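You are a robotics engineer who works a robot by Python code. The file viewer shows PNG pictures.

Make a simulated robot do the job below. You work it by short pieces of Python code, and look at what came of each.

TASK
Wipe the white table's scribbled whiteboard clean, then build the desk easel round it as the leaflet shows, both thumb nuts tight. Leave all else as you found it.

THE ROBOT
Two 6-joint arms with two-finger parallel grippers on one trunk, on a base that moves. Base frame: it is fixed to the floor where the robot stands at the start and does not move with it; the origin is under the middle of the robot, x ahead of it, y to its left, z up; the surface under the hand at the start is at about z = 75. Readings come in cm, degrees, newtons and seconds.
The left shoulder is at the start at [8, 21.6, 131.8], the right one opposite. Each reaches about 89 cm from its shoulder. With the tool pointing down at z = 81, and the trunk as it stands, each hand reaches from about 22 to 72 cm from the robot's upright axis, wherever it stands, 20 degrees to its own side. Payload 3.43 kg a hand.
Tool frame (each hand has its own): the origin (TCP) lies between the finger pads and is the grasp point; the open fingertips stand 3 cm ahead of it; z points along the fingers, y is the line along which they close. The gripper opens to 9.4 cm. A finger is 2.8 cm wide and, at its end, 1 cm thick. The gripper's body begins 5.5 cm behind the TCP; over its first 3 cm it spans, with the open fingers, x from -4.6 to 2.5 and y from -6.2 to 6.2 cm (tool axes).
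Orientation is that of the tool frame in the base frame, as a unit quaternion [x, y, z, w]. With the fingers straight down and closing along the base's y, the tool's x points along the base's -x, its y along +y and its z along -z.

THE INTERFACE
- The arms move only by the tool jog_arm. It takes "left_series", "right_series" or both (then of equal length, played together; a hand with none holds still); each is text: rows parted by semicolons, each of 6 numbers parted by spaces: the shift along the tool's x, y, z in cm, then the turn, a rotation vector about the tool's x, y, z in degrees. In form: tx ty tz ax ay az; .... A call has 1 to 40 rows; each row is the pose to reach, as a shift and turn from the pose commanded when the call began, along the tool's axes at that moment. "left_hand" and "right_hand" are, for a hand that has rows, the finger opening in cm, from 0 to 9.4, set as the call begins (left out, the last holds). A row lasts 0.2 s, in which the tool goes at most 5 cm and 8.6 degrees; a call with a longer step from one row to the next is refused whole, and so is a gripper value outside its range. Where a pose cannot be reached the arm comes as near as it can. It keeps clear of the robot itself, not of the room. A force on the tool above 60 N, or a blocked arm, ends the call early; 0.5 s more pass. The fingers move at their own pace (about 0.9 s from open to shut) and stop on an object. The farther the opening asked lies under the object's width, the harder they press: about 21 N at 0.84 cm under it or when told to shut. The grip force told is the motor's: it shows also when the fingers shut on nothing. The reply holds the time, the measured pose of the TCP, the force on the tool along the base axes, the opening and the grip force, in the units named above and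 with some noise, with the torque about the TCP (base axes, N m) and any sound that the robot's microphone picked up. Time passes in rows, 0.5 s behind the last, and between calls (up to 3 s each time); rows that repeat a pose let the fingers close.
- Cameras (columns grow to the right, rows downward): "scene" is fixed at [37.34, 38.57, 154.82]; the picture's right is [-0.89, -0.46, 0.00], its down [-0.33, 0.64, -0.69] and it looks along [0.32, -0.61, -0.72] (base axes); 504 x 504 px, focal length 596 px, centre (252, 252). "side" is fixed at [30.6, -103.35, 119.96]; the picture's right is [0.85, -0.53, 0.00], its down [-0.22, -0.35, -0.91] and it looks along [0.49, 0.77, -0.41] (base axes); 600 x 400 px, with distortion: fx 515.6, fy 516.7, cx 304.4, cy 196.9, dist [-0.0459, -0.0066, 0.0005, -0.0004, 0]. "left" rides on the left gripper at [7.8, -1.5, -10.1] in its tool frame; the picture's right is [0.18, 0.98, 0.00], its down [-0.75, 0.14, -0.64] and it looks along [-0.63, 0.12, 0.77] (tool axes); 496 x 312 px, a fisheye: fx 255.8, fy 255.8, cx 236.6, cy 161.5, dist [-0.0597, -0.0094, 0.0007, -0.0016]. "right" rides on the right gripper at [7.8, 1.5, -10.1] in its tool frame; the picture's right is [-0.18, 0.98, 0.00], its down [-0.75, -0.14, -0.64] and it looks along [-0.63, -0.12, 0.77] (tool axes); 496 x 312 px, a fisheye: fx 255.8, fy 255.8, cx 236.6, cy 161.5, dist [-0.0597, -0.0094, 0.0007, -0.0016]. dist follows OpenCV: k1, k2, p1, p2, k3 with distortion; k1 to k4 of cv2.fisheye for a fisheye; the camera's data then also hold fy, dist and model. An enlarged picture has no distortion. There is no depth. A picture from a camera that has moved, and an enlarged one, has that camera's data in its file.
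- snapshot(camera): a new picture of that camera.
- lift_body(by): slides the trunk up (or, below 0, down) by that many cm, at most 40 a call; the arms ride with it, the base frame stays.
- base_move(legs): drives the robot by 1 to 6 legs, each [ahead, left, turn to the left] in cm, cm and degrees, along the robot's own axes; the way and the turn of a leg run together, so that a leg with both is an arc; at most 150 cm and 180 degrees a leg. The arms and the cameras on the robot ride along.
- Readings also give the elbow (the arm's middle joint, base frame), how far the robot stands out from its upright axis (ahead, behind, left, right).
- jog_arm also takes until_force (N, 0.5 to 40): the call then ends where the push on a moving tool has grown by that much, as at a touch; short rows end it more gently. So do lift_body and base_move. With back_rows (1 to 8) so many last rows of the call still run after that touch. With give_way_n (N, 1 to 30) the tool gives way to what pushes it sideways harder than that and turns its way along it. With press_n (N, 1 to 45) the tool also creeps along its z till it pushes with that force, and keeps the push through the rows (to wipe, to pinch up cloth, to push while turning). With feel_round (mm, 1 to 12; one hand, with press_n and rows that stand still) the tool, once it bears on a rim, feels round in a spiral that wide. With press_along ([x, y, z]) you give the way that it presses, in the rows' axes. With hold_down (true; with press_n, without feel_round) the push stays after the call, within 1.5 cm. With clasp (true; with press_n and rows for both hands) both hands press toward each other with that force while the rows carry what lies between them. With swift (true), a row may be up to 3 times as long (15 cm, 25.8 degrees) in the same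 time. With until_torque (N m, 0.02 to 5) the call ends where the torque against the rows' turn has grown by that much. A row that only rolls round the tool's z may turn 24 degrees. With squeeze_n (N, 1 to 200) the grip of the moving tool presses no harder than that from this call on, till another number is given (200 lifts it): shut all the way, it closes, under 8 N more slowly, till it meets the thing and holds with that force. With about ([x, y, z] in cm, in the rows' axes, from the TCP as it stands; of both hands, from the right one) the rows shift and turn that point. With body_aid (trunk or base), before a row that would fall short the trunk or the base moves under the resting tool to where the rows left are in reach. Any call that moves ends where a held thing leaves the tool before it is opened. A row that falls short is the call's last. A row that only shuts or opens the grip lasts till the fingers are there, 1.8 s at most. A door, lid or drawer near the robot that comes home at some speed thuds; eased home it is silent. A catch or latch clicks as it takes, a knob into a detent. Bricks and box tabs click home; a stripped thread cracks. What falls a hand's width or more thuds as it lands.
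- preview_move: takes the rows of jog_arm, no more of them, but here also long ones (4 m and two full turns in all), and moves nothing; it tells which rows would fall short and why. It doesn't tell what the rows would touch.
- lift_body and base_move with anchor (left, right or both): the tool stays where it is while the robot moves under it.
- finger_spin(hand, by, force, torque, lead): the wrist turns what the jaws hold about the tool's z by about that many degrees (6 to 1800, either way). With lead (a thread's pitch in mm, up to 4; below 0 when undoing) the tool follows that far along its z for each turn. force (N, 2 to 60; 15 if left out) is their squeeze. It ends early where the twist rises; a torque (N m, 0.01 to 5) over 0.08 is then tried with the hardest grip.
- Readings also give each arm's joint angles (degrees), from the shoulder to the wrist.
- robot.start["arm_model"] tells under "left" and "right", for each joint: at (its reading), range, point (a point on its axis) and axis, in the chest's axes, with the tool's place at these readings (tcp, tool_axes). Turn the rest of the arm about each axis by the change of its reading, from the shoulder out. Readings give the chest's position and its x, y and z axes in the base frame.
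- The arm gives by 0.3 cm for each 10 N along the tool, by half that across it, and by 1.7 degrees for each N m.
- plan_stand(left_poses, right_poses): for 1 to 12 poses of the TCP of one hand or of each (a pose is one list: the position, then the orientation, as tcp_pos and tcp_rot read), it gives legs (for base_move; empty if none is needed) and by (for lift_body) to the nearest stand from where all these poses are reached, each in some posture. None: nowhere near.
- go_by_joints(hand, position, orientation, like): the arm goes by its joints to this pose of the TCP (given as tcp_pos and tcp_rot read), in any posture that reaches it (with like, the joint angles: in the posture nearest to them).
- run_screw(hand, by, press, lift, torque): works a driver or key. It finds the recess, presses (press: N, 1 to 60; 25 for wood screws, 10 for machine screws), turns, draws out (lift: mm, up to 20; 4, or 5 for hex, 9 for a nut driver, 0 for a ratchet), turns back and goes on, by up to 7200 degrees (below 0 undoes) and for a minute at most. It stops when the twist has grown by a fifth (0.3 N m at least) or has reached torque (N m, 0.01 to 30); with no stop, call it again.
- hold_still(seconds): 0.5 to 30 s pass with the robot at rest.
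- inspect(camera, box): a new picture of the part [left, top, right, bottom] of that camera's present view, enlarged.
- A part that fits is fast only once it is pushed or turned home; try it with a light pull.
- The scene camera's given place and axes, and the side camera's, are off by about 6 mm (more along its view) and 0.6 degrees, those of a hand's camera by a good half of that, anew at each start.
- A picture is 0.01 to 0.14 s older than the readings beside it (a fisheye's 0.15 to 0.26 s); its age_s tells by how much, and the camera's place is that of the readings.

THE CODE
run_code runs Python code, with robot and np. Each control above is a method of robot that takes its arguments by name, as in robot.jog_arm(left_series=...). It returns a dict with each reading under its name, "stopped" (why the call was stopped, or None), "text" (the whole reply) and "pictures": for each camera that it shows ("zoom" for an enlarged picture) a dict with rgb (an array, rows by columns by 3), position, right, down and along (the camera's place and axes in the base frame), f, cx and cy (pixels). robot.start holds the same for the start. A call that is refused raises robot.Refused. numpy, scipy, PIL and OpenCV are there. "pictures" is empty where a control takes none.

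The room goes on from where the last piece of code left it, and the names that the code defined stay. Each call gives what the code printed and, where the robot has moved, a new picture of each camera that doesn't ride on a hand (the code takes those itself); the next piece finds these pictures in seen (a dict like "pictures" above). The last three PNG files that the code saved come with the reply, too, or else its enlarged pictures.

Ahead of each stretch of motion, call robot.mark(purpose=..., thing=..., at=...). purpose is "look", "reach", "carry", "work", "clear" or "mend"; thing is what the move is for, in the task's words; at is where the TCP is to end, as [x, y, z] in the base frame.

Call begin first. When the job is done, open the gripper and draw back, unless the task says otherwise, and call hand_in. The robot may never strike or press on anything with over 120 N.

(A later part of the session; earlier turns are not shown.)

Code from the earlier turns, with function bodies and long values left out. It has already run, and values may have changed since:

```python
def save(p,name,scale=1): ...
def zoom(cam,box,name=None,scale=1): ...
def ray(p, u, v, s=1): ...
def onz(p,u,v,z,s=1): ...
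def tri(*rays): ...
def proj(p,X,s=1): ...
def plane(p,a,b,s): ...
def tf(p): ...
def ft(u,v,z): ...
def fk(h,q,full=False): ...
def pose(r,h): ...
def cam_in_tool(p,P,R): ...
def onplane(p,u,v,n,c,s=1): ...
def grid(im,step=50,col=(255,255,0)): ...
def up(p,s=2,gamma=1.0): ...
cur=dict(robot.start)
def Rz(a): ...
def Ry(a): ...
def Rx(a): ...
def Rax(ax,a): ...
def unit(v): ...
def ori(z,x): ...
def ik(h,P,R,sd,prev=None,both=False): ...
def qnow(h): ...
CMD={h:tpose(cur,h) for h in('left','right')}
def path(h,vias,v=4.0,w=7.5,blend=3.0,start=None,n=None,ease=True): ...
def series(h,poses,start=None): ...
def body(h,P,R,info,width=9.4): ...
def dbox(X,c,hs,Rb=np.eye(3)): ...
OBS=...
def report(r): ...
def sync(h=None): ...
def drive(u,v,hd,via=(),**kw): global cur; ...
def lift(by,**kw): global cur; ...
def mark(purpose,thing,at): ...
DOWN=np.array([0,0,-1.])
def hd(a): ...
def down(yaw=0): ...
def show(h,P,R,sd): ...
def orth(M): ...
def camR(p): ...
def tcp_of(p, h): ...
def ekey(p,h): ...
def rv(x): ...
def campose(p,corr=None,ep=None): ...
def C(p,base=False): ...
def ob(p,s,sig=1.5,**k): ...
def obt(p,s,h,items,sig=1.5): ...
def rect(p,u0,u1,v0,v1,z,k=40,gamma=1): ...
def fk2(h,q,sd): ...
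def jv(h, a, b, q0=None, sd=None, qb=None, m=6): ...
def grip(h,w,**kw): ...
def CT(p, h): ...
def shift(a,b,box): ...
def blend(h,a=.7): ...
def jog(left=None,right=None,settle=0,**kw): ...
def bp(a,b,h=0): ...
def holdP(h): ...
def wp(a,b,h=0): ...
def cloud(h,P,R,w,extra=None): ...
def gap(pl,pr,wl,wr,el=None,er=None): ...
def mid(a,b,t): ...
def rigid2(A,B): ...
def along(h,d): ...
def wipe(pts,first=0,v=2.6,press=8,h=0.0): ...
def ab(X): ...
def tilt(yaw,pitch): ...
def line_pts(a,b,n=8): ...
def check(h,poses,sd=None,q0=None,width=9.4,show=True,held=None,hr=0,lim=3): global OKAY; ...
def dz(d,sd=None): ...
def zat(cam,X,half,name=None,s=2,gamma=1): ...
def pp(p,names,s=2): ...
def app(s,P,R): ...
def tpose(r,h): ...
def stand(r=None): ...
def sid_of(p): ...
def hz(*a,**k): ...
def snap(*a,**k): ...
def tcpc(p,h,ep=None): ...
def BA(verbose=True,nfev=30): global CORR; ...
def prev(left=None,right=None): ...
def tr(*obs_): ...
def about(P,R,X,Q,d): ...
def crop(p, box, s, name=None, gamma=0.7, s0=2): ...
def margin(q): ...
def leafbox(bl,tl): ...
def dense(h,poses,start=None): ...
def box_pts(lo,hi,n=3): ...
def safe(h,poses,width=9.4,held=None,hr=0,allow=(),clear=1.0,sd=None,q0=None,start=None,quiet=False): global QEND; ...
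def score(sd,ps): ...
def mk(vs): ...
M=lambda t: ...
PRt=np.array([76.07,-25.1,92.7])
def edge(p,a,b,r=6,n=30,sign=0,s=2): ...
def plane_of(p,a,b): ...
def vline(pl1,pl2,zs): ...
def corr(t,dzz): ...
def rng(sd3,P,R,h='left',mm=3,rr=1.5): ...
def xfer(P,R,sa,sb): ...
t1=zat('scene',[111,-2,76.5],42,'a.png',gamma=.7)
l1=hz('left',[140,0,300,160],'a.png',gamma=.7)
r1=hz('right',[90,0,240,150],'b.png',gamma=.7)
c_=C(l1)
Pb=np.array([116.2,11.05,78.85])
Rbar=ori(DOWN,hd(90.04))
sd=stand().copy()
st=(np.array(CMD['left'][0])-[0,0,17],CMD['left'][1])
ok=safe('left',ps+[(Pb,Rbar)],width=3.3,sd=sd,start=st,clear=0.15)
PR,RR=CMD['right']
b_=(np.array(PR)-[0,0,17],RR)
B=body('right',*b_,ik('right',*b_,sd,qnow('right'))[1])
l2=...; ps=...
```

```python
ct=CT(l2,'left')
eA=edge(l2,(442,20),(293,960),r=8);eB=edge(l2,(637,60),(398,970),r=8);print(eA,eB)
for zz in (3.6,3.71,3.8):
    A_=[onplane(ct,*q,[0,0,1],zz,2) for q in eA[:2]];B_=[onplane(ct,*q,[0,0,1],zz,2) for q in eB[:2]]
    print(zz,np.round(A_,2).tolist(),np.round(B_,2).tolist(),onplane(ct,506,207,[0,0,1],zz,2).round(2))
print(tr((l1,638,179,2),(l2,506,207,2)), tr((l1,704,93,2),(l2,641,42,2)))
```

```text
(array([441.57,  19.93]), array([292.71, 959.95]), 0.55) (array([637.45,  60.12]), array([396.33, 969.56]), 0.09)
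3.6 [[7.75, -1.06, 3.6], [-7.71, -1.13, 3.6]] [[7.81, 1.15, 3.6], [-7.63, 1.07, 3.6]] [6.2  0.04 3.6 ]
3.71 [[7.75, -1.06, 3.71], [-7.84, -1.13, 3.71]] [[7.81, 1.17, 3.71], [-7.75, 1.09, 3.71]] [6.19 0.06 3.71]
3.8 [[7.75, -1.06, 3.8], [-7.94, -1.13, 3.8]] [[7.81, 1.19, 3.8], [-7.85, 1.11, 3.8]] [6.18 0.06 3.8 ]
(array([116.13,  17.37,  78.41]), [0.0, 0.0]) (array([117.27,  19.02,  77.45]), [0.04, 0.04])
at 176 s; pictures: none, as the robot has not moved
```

```python
P0,R0=CMD['left'];P0=np.array(P0)
ps=path('left',[(P0+[0,0,-1.7],R0)],v=0.7)
r=jog(left=ps,until_force=4)
if not r['stopped']:
    r=grip('left',0)
    l3=hz('left',[150,0,350,200],'b.png',gamma=.7)
```

```text
t 177.3 stopped: None
  left P [116.31  11.01  79.03] err [ 0.07 -0.03  0.03] [-0. -0.  0.] F [ 0.2 -0.4  1.8] T [-0.    0.01  0.  ] w 3.3 g 0.1 q [ 50.  50.  46.   0. -96. -85.]
  right P [ 43.54 -33.21  84.75] err [ 0.   -0.02 -0.02] [0. 0. 0.] F [ 0.  -0.2  0.6] T [ 0.    0.03 -0.01] w 9.4 g 0.0 q [  24.    2.   94.   93. -114.    8.]
  stand [ 32.29  10.28 -54.6  120.52] {"left joints allow a turn about the tool's z of": [80.0, -250.0]}
t 178.1 stopped: None
  left P [116.34  10.99  79.01] err [ 0.03 -0.03 -0.02] [0. 0. 0.] F [-0.6 -0.1 -0.2] T [ 0.03 -0.    0.03] w 2.12 g 21.4 q [ 50.  50.  46.   0. -96. -85.]
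  right P [ 43.61 -33.36  84.87] err [ 0.06 -0.15  0.12] [0. 0. 0.] F [-0.3  0.   0.3] T [-0.   -0.03 -0.03] w 9.4 g 0.1 q [  24.    2.   94.   93. -114.    8.]
  stand [ 32.3   10.27 -54.6  120.52] {'left_mean force': [0.04, 0.04, 0.21], 'right_mean force': [-0.12, -0.15, -0.1], "left joints allow a turn about the tool's z of": [80.0, -250.0]}
at 178 s; pictures: scene, side, b.png
```

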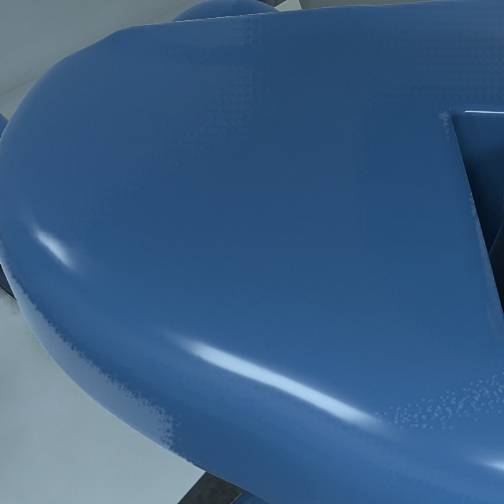

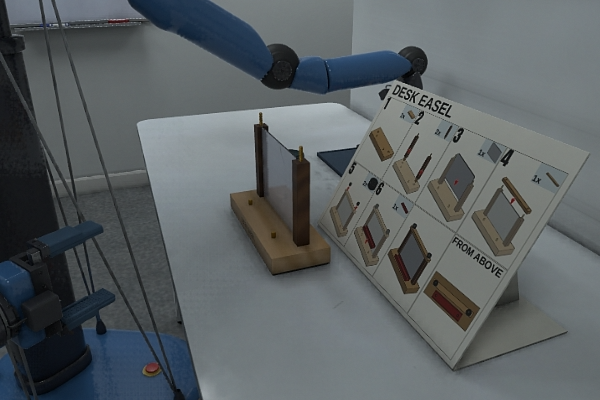

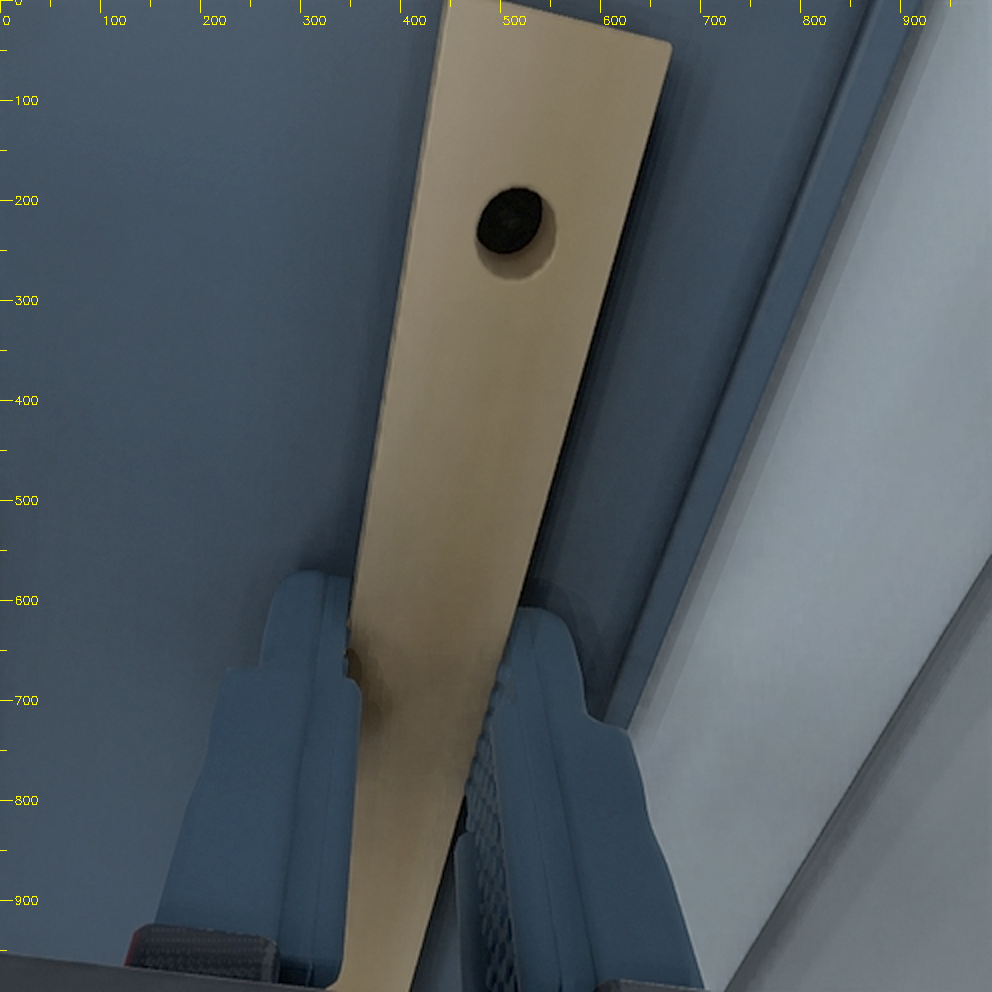

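```python
ct=CT(l3,'left');HL=onplane(ct,516,233,[0,0,1],1.9,2);print('hole in tool',HL)
BAR=np.array([[x,y,z_] for x in np.linspace(-16.5,8.0,26) for y in(-1.1,1.1) for z_ in(1.9,3.25)])
SL=np.array([75.47,-4.2,95.14]);SR=np.array([76.1,-25.05,95.13]);evb=unit((SL-SR)*[1,1,0])
Rpl=ori(DOWN,evb);Ph=SL-Rpl@np.array([HL[0],HL[1],0]);Ph[2]=99.4;print(Ph)
sd=dz(29.9);st=(np.array(CMD['left'][0])+[0,0,29.9],CMD['left'][1])
vs=[((98,10,105.5),mid(st,(Ph,Rpl),.3)[1]),((84,3,101.5),Ry(-2)@mid(st,(Ph,Rpl),.7)[1]),(Ph+[0.5,1.5,0.9],Rpl),(Ph,Rpl)]
ps=path('left',vs,start=st,v=3.5)
ok=safe('left',ps,width=2.2,held=BAR,sd=sd,start=st,clear=0.9)
```

```text
hole in tool [6.18 0.03 1.9 ]
[ 75.63 -10.38  99.4 ]
left OK rows 17 margin 1.3 reach 3.2 qmin [   3.   -5.   48.   -1. -114.  -85.] qmax [ 50.  49. 116.   0. -96. -37.] qend [   3.   -2.  109.    0. -107.  -37.] 
   near {('fing', 'studL'): (2.4, 14), ('held', 'studL'): (1.3, 16), ('held', 'studR'): (1.3, 16)}
at 178 s; pictures: none, as the robot has not moved
```

```python
vs=[((100,10,103),Ry(-2)@mid(st,(Ph,Rpl),.3)[1]),((84,3,100.8),Ry(-2)@mid(st,(Ph,Rpl),.7)[1]),(Ph+[0.5,1.5,0.9],Rpl),(Ph,Rpl)]
ps=path('left',vs,start=st,v=3.5)
if safe('left',ps,width=2.2,held=BAR,sd=sd,start=st,clear=0.9):
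    mark('carry','top bar',Ph-[0,0,3.4])
    r=lift(29.9)
    l4=hz('left',[150,0,350,200],None,gamma=.7)
    ps=path('left',vs,v=3.5)
    if r['left_width']>1.9 and safe('left',ps,width=2.2,held=BAR,clear=0.9) and prev(left=ps):
        r=jog(left=ps,settle=2)
        l5=hz('left',[190,0,310,120],'a.png',gamma=.7)
        d5=zat('side',[75.8,-14,95.5],33,'b.png',gamma=.7)
        r5=hz('right',[110,0,240,130],'c.png',gamma=.7)
```

```text
left OK rows 17 margin 6.3 reach 3.1 qmin [   3.   -5.   47.   -1. -109.  -85.] qmax [ 50.  49. 115.   0. -96. -37.] qend [   3.   -2.  109.    0. -107.  -37.] 
   near {('fing', 'studL'): (2.3, 14), ('held', 'studL'): (1.3, 16), ('held', 'studR'): (1.3, 16)}  
t 182.2 stopped: None
  left P [116.41  11.06 108.88] err [0. 0. 0.] [0. 0. 0.] F [ 0.  -0.1  0.1] T [ 0.02  0.01 -0.01] w 2.12 g 21.2 q [ 50.  50.  46.   0. -96. -85.]
  right P [ 43.68 -33.16 114.58] err [0. 0. 0.] [0. 0. 0.] F [ 0.1 -0.2  0.1] T [-0.   -0.03  0.01] w 9.4 g 0.0 q [  24.    2.   95.   93. -114.    8.]
  stand [ 32.33  10.28 -54.6  150.19] {}
left OK rows 17 margin 5.9 reach 3.2 qmin [   3.   -5.   48.   -1. -109.  -85.] qmax [ 50.  49. 115.   0. -97. -37.] qend [   3.   -2.  109.    0. -108.  -37.] 
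   near {('fing', 'studL'): (2.3, 14), ('held', 'studL'): (1.3, 16), ('held', 'studR'): (1.3, 16)}  
preview: every row is in reach
t 186.2 stopped: None
  left P [ 75.61 -10.23  99.5 ] err [-0.02  0.15  0.1 ] [ 0.3 -0.1 -0.3] F [-0.6  0.1 -0.7] T [ 0.04 -0.02 -0.01] w 2.12 g 21.0 q [   3.   -2.  109.   -0. -108.  -37.]
  right P [ 43.59 -33.22 114.76] err [-0.09 -0.06  0.18] [0. 0. 0.] F [ 0.1  0.8 -0.4] T [ 0.   -0.01  0.03] w 9.4 g 0.1 q [  24.    2.   95.   93. -114.    8.]
  stand [ 32.3   10.32 -54.6  150.19] {'left_mean force': [-0.16, -0.33, -0.63], 'right_mean force': [0.31, 0.28, 0.0], "left joints allow a turn about the tool's z of": [130.0, -200.0]}
at 186 s; pictures: scene, side, a.png, b.png, c.png
```

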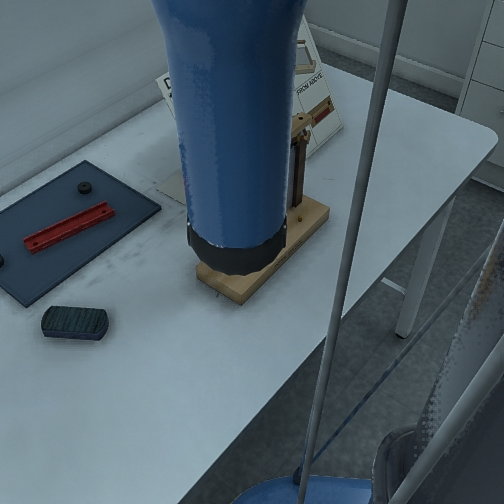

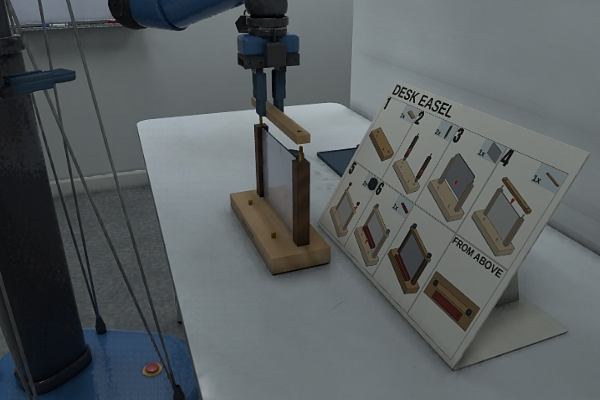

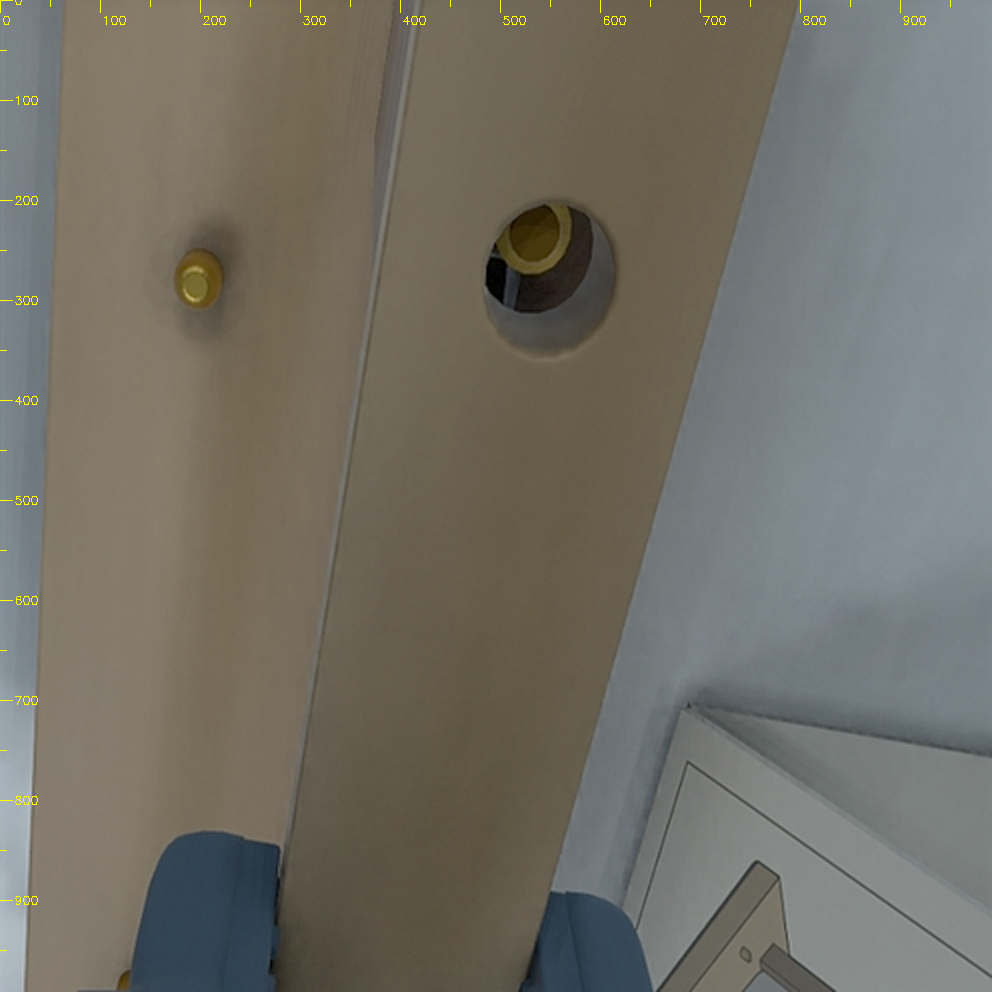

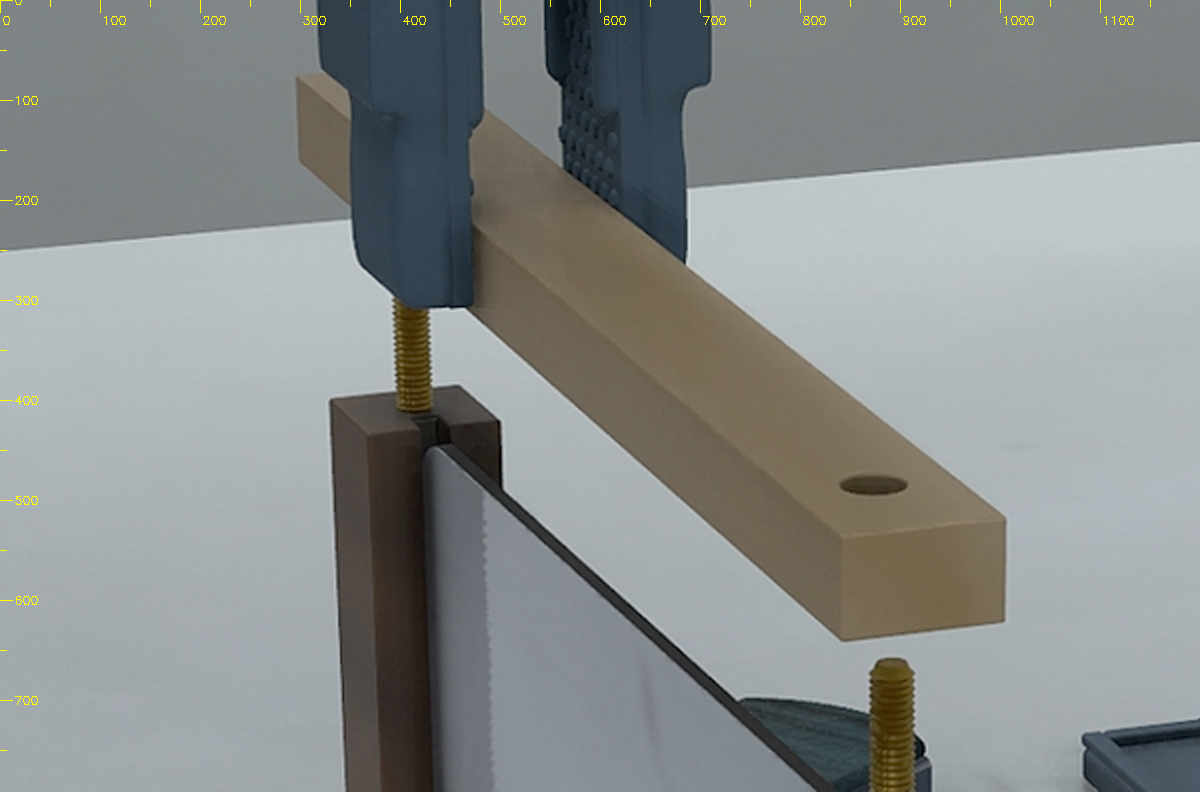

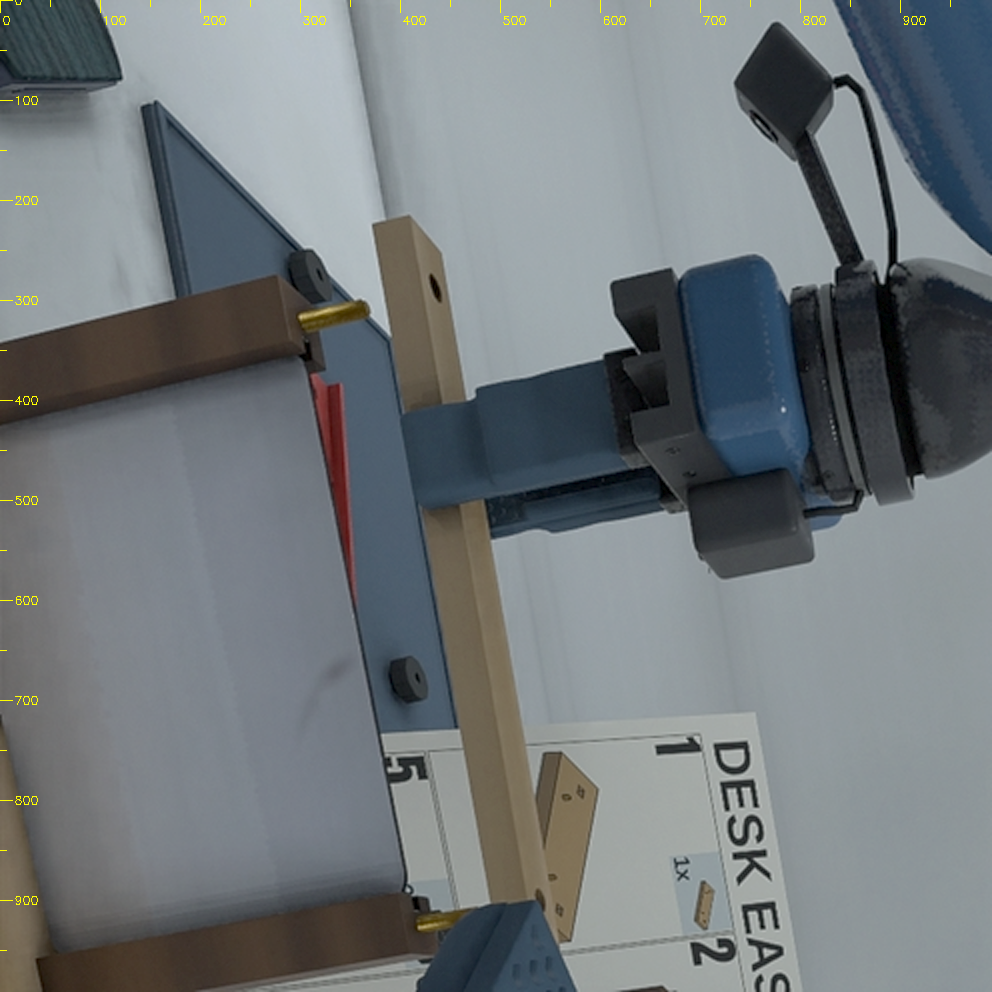

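```python
s5=zat('scene',SR+[0,0,1],42,'a.png',gamma=.7)
ct=CT(l5,'left');Pm,Rm=tpose(cur,'left')
print('hole top (tool)',onplane(ct,549,279,[0,0,1],1.9,2).round(2))
for zz in (4.2,4.4,4.6): print('stud (tool)',zz,onplane(ct,534,232,[0,0,1],zz,2).round(2))
print('stud via C',onz(C(l5),534,232,95.14,2).round(2))
```

```text
hole top (tool) [6.18 0.03 1.9 ]
stud (tool) 4.2 [6.16 0.11 4.2 ]
stud (tool) 4.4 [6.13 0.13 4.4 ]
stud (tool) 4.6 [6.11 0.15 4.6 ]
stud via C [75.54 -4.12 95.14]
at 186 s; pictures: a.png
```

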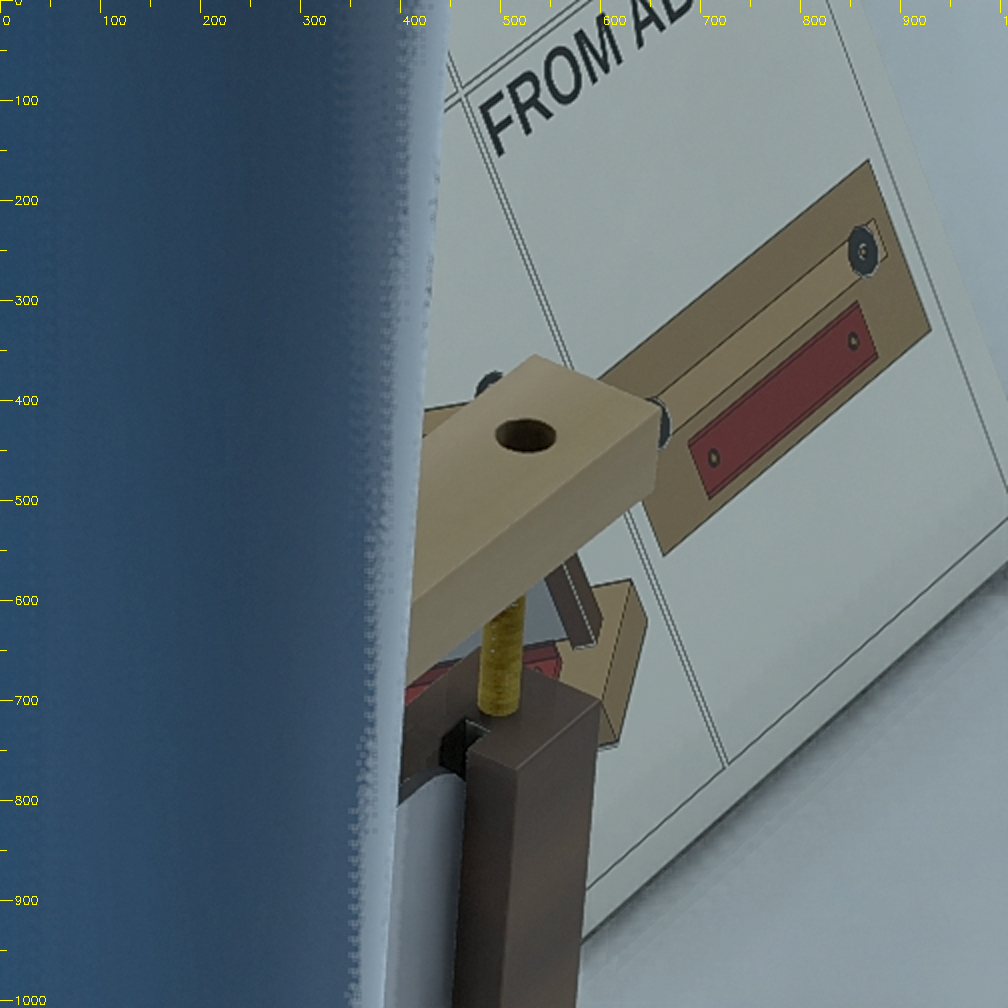

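```python
print('holeR',tr((s5,526,435,2),(d5,873,484,2)))
print('studR now: side ray at z',onz(C(d5),891,663,95.13,2).round(2),'proj of SR',proj(C(d5),SR,2))
print('postR corner',tr((s5,516,770,2),(zat('side',PRt+[0,0,3.5],33,None),498,646,2)))
print('bar corner top',tr((s5,659,402,2),(d5,840,539,2)),'bottom',tr((s5,653,487,2),(d5,843,641,2)))
print('holeL',tr((l5,549,279,2),(r5,436,288,2)),'studL',tr((l5,534,232,2),(r5,366,309,2)))
print('left end side: ',onplane(C(d5),296,77,[0,1,0],-2.35,2).round(2))
```

```text
holeR (array([ 75.89, -24.98,  97.48]), [0.02, 0.02])
studR now: side ray at z [ 76.1  -25.05  95.13] proj of SR [890.92 662.94]
postR corner (array([ 75.  , -24.02,  92.71]), [0.01, 0.01])
bar corner top (array([ 74.87, -26.79,  97.46]), [0.04, 0.04]) bottom (array([ 74.87, -26.78,  96.11]), [0.0, 0.0])
holeL (array([75.43, -4.1 , 97.76]), [0.03, 0.03]) studL (array([75.56, -4.15, 95.1 ]), [0.03, 0.03])
left end side:  [74.27 -2.35 97.7 ]
at 186 s; pictures: 416_zoom.png
```

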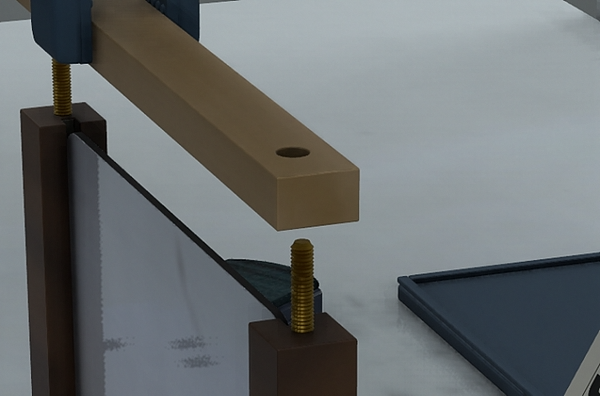

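```python
P0,R0=CMD['left'];P0=np.array(P0);Pm,Rm=tpose(cur,'left');print(P0,Pm)
R1=Rx(-0.55)@Rz(0.27)@R0;dd=np.array([0.14,-0.04,0])
ps=[(P0+dd+[0,0,-h_],R1) for h_ in (0.2,0.6,0.9,1.15,1.4,1.8,2.3,2.8,3.2,3.45,3.6,3.75,3.9)]
mark('work','top bar',P0-[0,0,3.6])
if prev(left=ps):
    r=jog(left=ps,until_force=3)
    l5=hz('left',[190,0,310,120],'a.png',gamma=.7)
    d5=zat('side',[75.8,-14,93.5],33,'b.png',gamma=.7)
    r5=hz('right',[110,0,240,130],'c.png',gamma=.7)
```

```text
[ 75.62 -10.27  99.47] [ 75.61 -10.23  99.5 ]
preview: every row is in reach
t 189.2 stopped: stopped in row 13 (left hand): the force on the tool changed by as much as was asked; the commanded pose now lies on the row's line, as far along as the tool got
  left P [ 75.67 -10.4   95.84] err [-0.09 -0.09  0.27] [0.  0.2 0. ] F [0.5 0.9 0.9] T [ 0.05 -0.01 -0.02] w 2.12 g 21.1 q [   4.   -3.  104.    0. -101.  -37.]
  right P [ 43.59 -33.24 114.75] err [-0.02 -0.04  0.04] [0. 0. 0.] F [ 0.8 -0.7 -0.1] T [-0.   -0.04  0.  ] w 9.4 g 0.0 q [  24.    2.   95.   93. -114.    8.]
  stand [ 32.31  10.28 -54.6  150.19] {"left joints allow a turn about the tool's z of": [130.0, -200.0], 'stopped in row 13 (left hand)': "the force on the tool changed by as much as was asked; the commanded pose now lies on the row's line, as far along as the tool got"}
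at 189 s; pictures: scene, side, a.png, b.png, c.png
```

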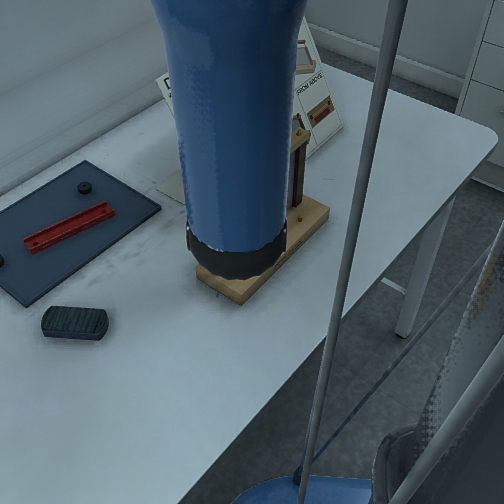

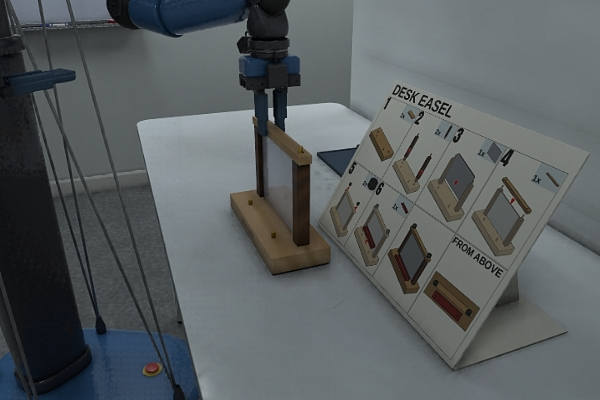

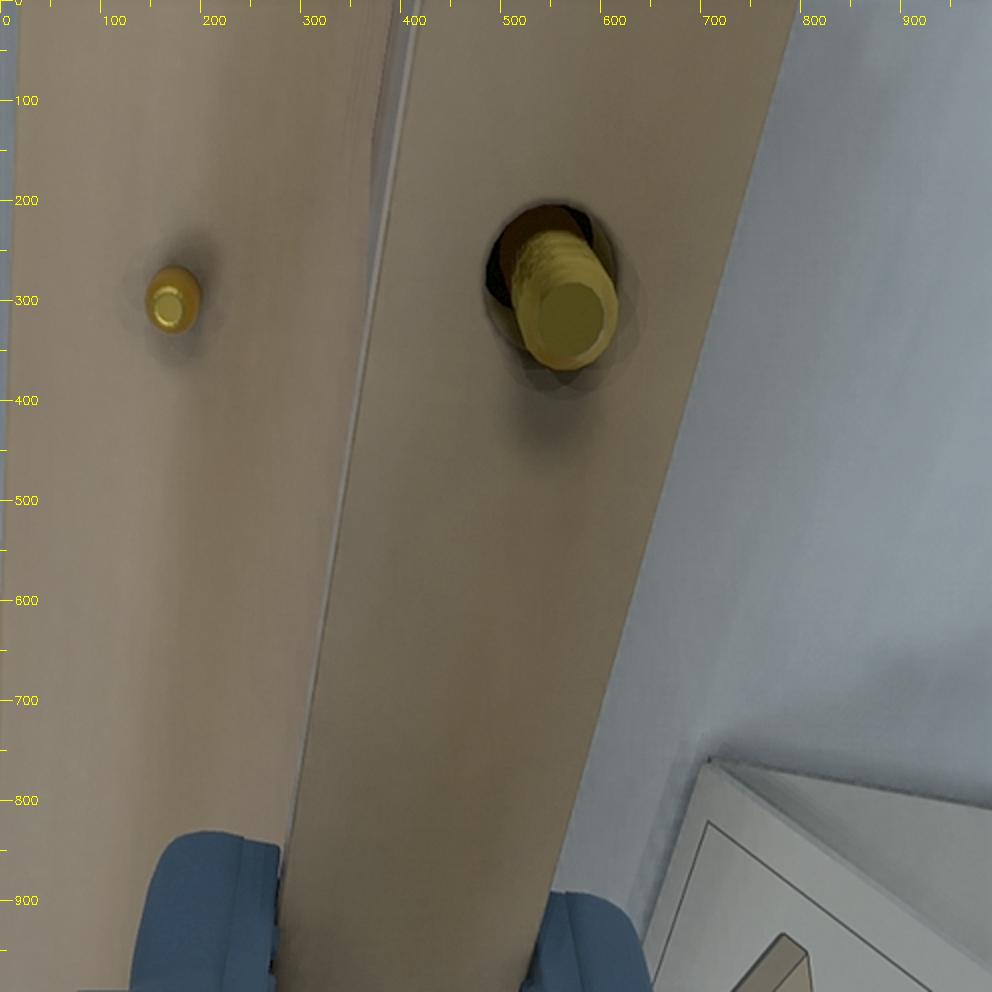

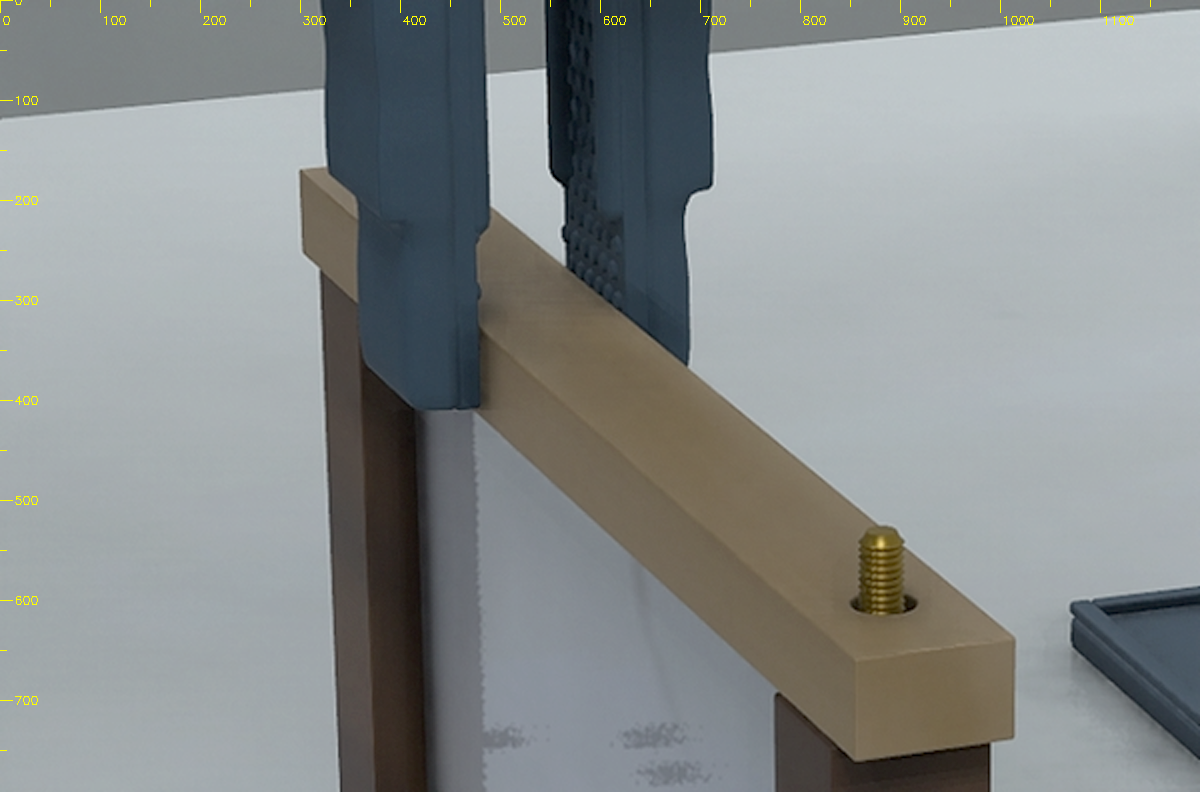

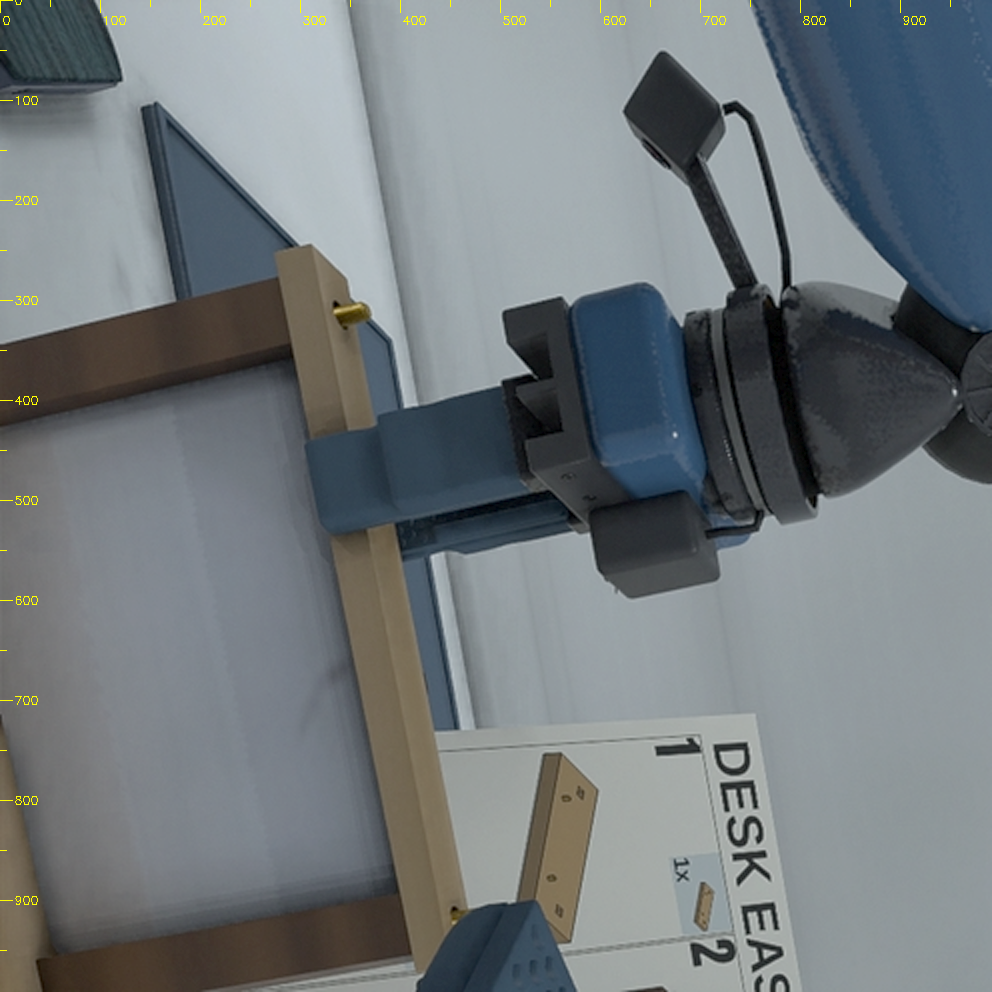

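```python
s6=zat('scene',SR+[0,0,-1],42,'a.png',gamma=.7)
print('bar R bottom corner',onplane(C(d5),856,762,[0,1,0],-26.84,2).round(2),'top',onplane(C(d5),855,660,[0,1,0],-26.84,2).round(2))
print('bar L bottom corner',onplane(C(d5),303,253,[0,1,0],-2.43,2).round(2),'top',onplane(C(d5),300,170,[0,1,0],-2.43,2).round(2))
N1c=np.array([onz(C(t1),*q,77.1,2) for q in [(542,352),(589,360),(615,386),(609,420),(574,447),(522,460),(474,453),(448,427),(455,393),(491,365)]])
c0=N1c.mean(0);print(c0,np.linalg.norm(N1c-c0,axis=1).round(2),(np.degrees(np.arctan2(*(N1c-c0)[:,[1,0]].T))%36).round(1))
r6=hz('right',[130,20,170,60],'b.png',gamma=.7)
```

```text
bar R bottom corner [ 75.15 -26.84  92.76] top [ 75.15 -26.84  94.13]
bar L bottom corner [74.33 -2.43 92.77] top [74.34 -2.43 94.12]
[112.15  -3.62  77.1 ] [1.4  1.39 1.38 1.39 1.37 1.37 1.4  1.4  1.39 1.38] [25.6 26.1 25.4 24.8 26.2 25.6 26.1 26.1 25.6 25.6]
at 189 s; pictures: a.png, b.png
```

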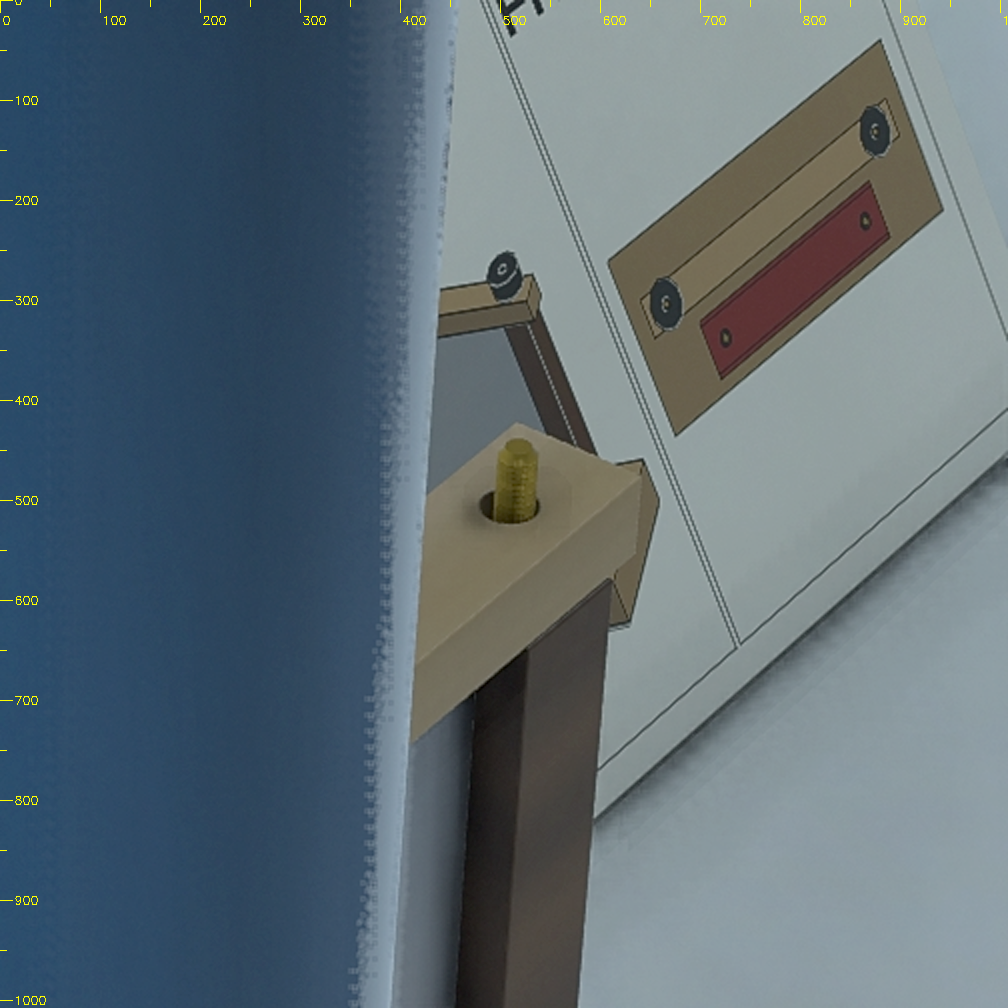

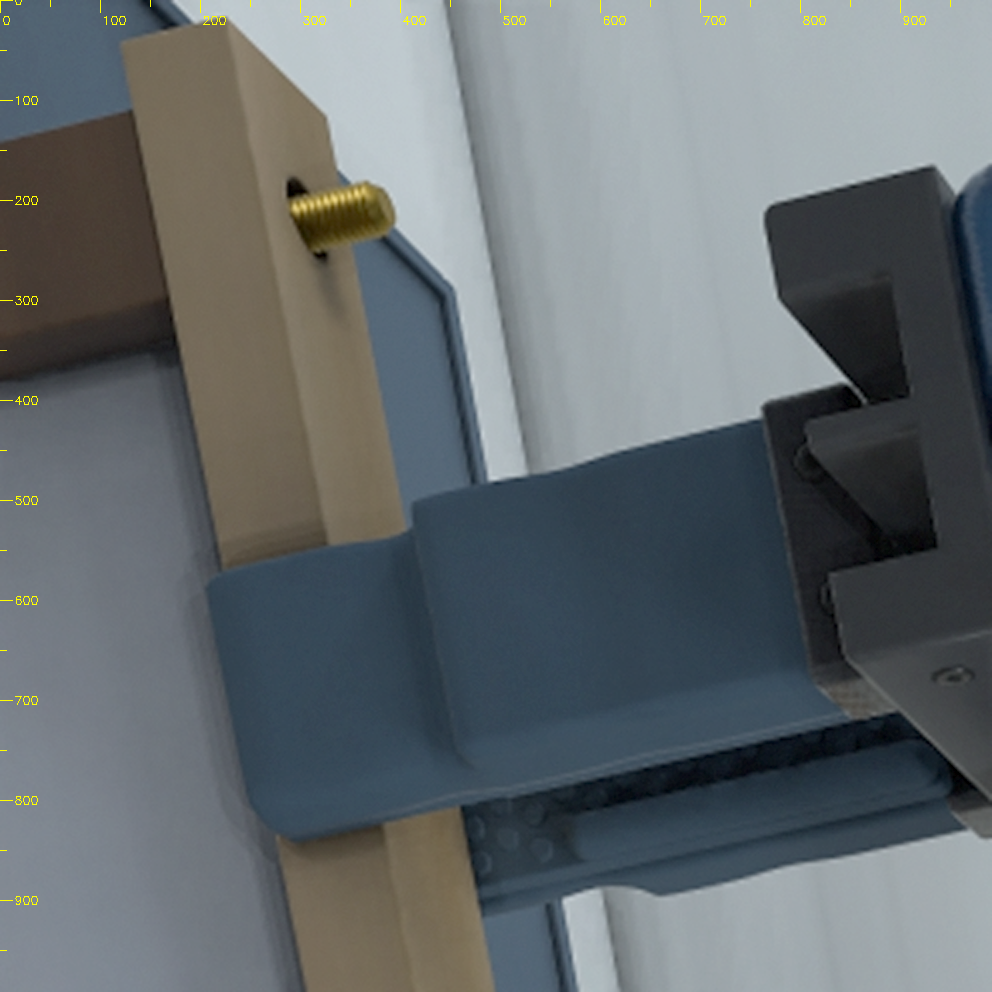

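```python
OBS['bar']=(np.array([75.8,-14.63,93.43]),np.array([1.1,12.25,0.7]),Rz(1.73))
OBS['ledge']=(np.array([105.5,5.3,76.4]),np.array([1.75,8.5,0.75]),Rz(-12.4))
Rn1=ori(DOWN,hd(97.7));Pn1=np.array([111.88,-3.53,79.0])
P0,R0=CMD['left'];P0=np.array(P0)
Pp=Pn1+[0,0,30.3]
ps=[CMD['left']]*2+path('left',[(P0+[0,0,4.2],R0),((81,-7,101.3),Ry(-3)@R0),((98,-2.5,104),Ry(-2)@Rn1),(Pp,Rn1)],blend=1.5)
ok=safe('left',ps,width=4.2,clear=0.9) and prev(left=ps)
sd=dz(-28);ok=ok and safe('left',[(Pn1+[0,0,2.3],Rn1),(Pn1,Rn1)],width=4.2,sd=sd,start=(Pn1+[0,0,2.3],Rn1),q0=QEND,clear=0.3)
print(ok)
if ok:
    mark('clear','top bar',P0+[0,0,4.2])
    r=jog(left=ps[:5],lw=4.2) if False else None
    mark('reach','thumb nut',Pn1)
    r=jog(left=ps,lw=4.2)
    e2=zat('side',[75.8,-14,93.5],33,'b.png',gamma=.7)
    r=lift(-28)
    p=snap('left','a.png')
```

```text
left OK rows 15 margin 5.7 reach 4.4 qmin [   3.   -3.   54.   -2. -109.  -63.] qmax [  36.   46.  111.    0. -100.  -37.] qend [  36.   46.   54.   -0. -100.  -63.] 
   near {('fing', 'board'): (1.9, 0), ('fing', 'bar'): (1.0, 2)}  
preview: every row is in reach
left OK rows 2 margin 14.9 reach 3.6 qmin [  36.   46.   50.    0. -100.  -63.] qmax [ 36.  46.  54.   0. -96. -63.] qend [ 36.  46.  50.   0. -96. -63.] 
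   near {('fing', 'trayfloor'): (0.4, 1), ('fing', 'table'): (1.0, 1), ('fing', 'ledge'): (3.0, 1)}  
True
t 193.2 stopped: None
  left P [111.86  -3.46 109.49] err [-0.02  0.07  0.19] [-0.1  0.1 -0. ] F [ 0.3  0.2 -0.6] T [ 0.03  0.01 -0.01] w 4.23 g 0.0 q [  36.   46.   54.    0. -101.  -63.]
  right P [ 43.59 -33.25 114.75] err [ 0.   -0.01  0.  ] [0. 0. 0.] F [ 0.3 -0.4  0.2] T [-0.02 -0.02  0.01] w 9.4 g 0.1 q [  24.    2.   95.   93. -114.    8.]
  stand [ 32.31  10.27 -54.6  150.19] {"left joints allow a turn about the tool's z of": [100.0, -230.0]}
t 197.1 stopped: None
  left P [111.98  -3.43  81.65] err [0. 0. 0.] [0. 0. 0.] F [-0.4  0.2 -0.6] T [ 0.01  0.01 -0.02] w 4.23 g 0.1 q [  36.   46.   54.    0. -100.  -63.]
  right P [ 43.54 -33.2   86.81] err [0. 0. 0.] [0. 0. 0.] F [ 0.8  1.  -0.1] T [0.   0.03 0.01] w 9.4 g 0.0 q [  24.    2.   95.   93. -114.    8.]
  stand [ 32.18  10.2  -54.6  122.44] {}
at 197 s; pictures: scene, side, b.png, a.png
```

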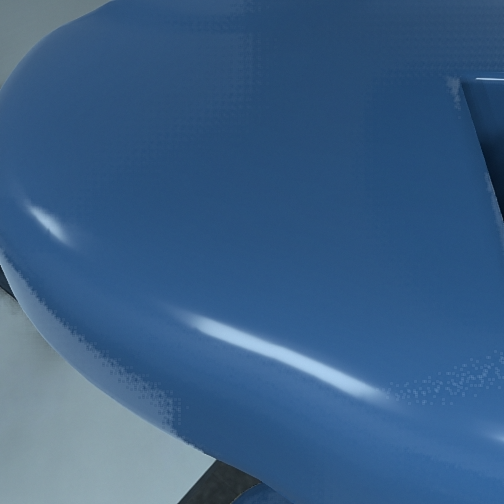

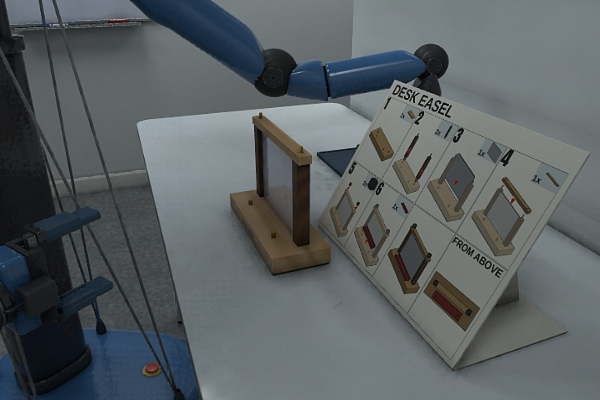

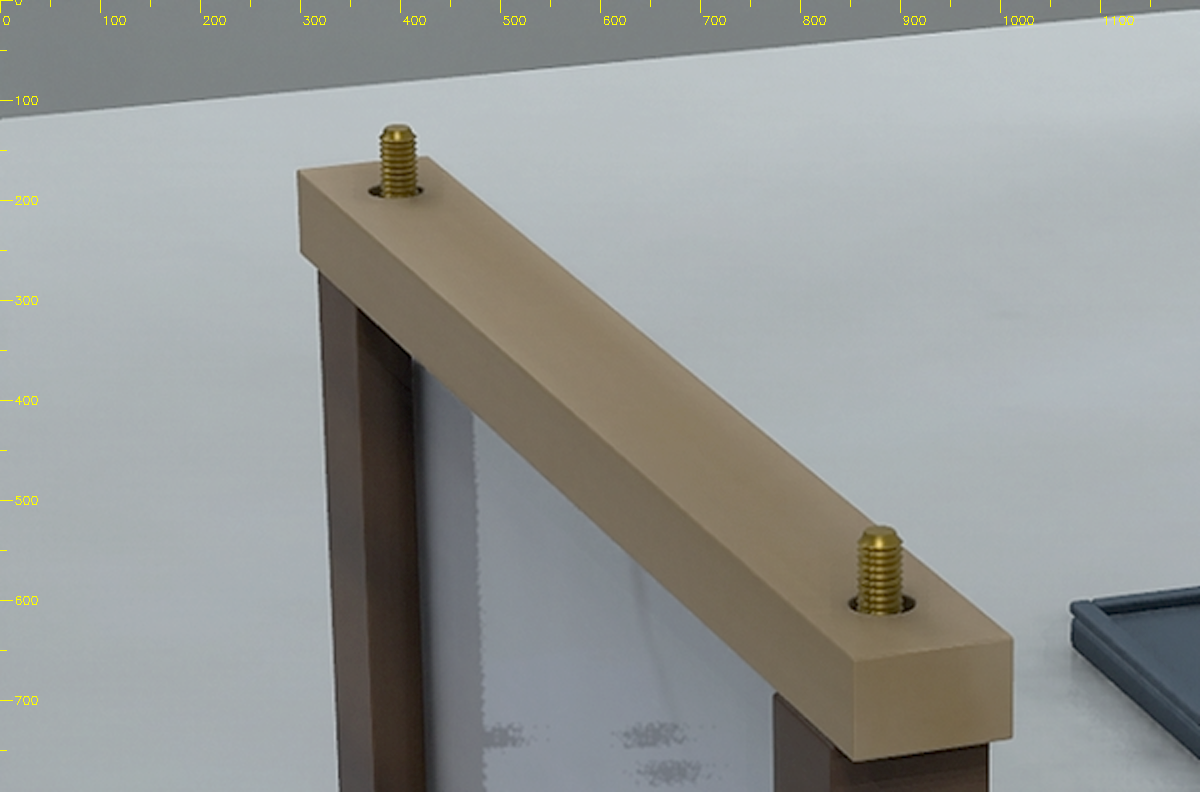

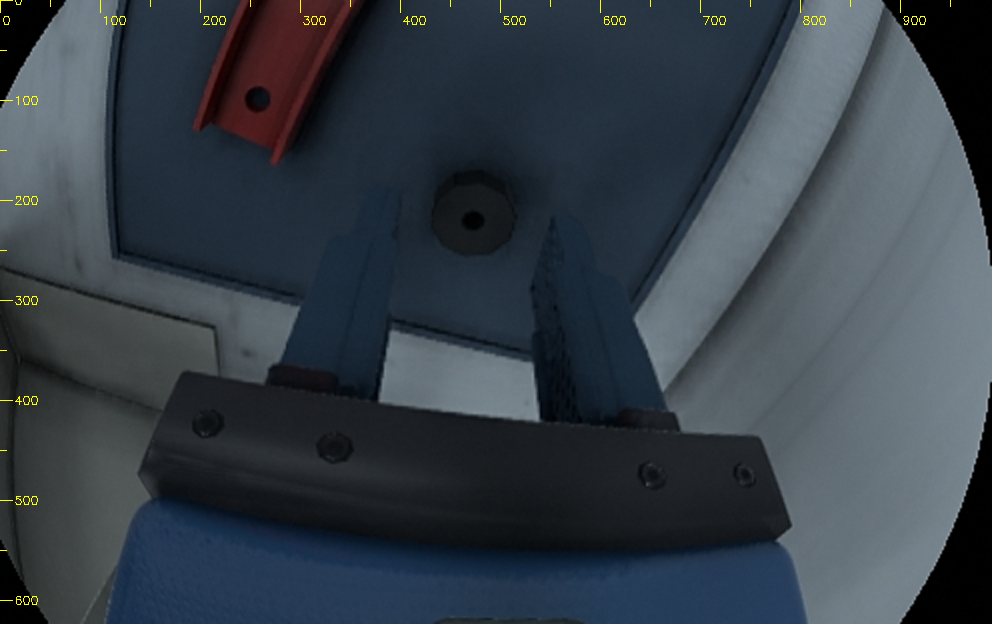

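```python
n1=hz('left',[196,66,276,146],'a.png',gamma=.5)
```

```text
at 197 s; pictures: a.png
```

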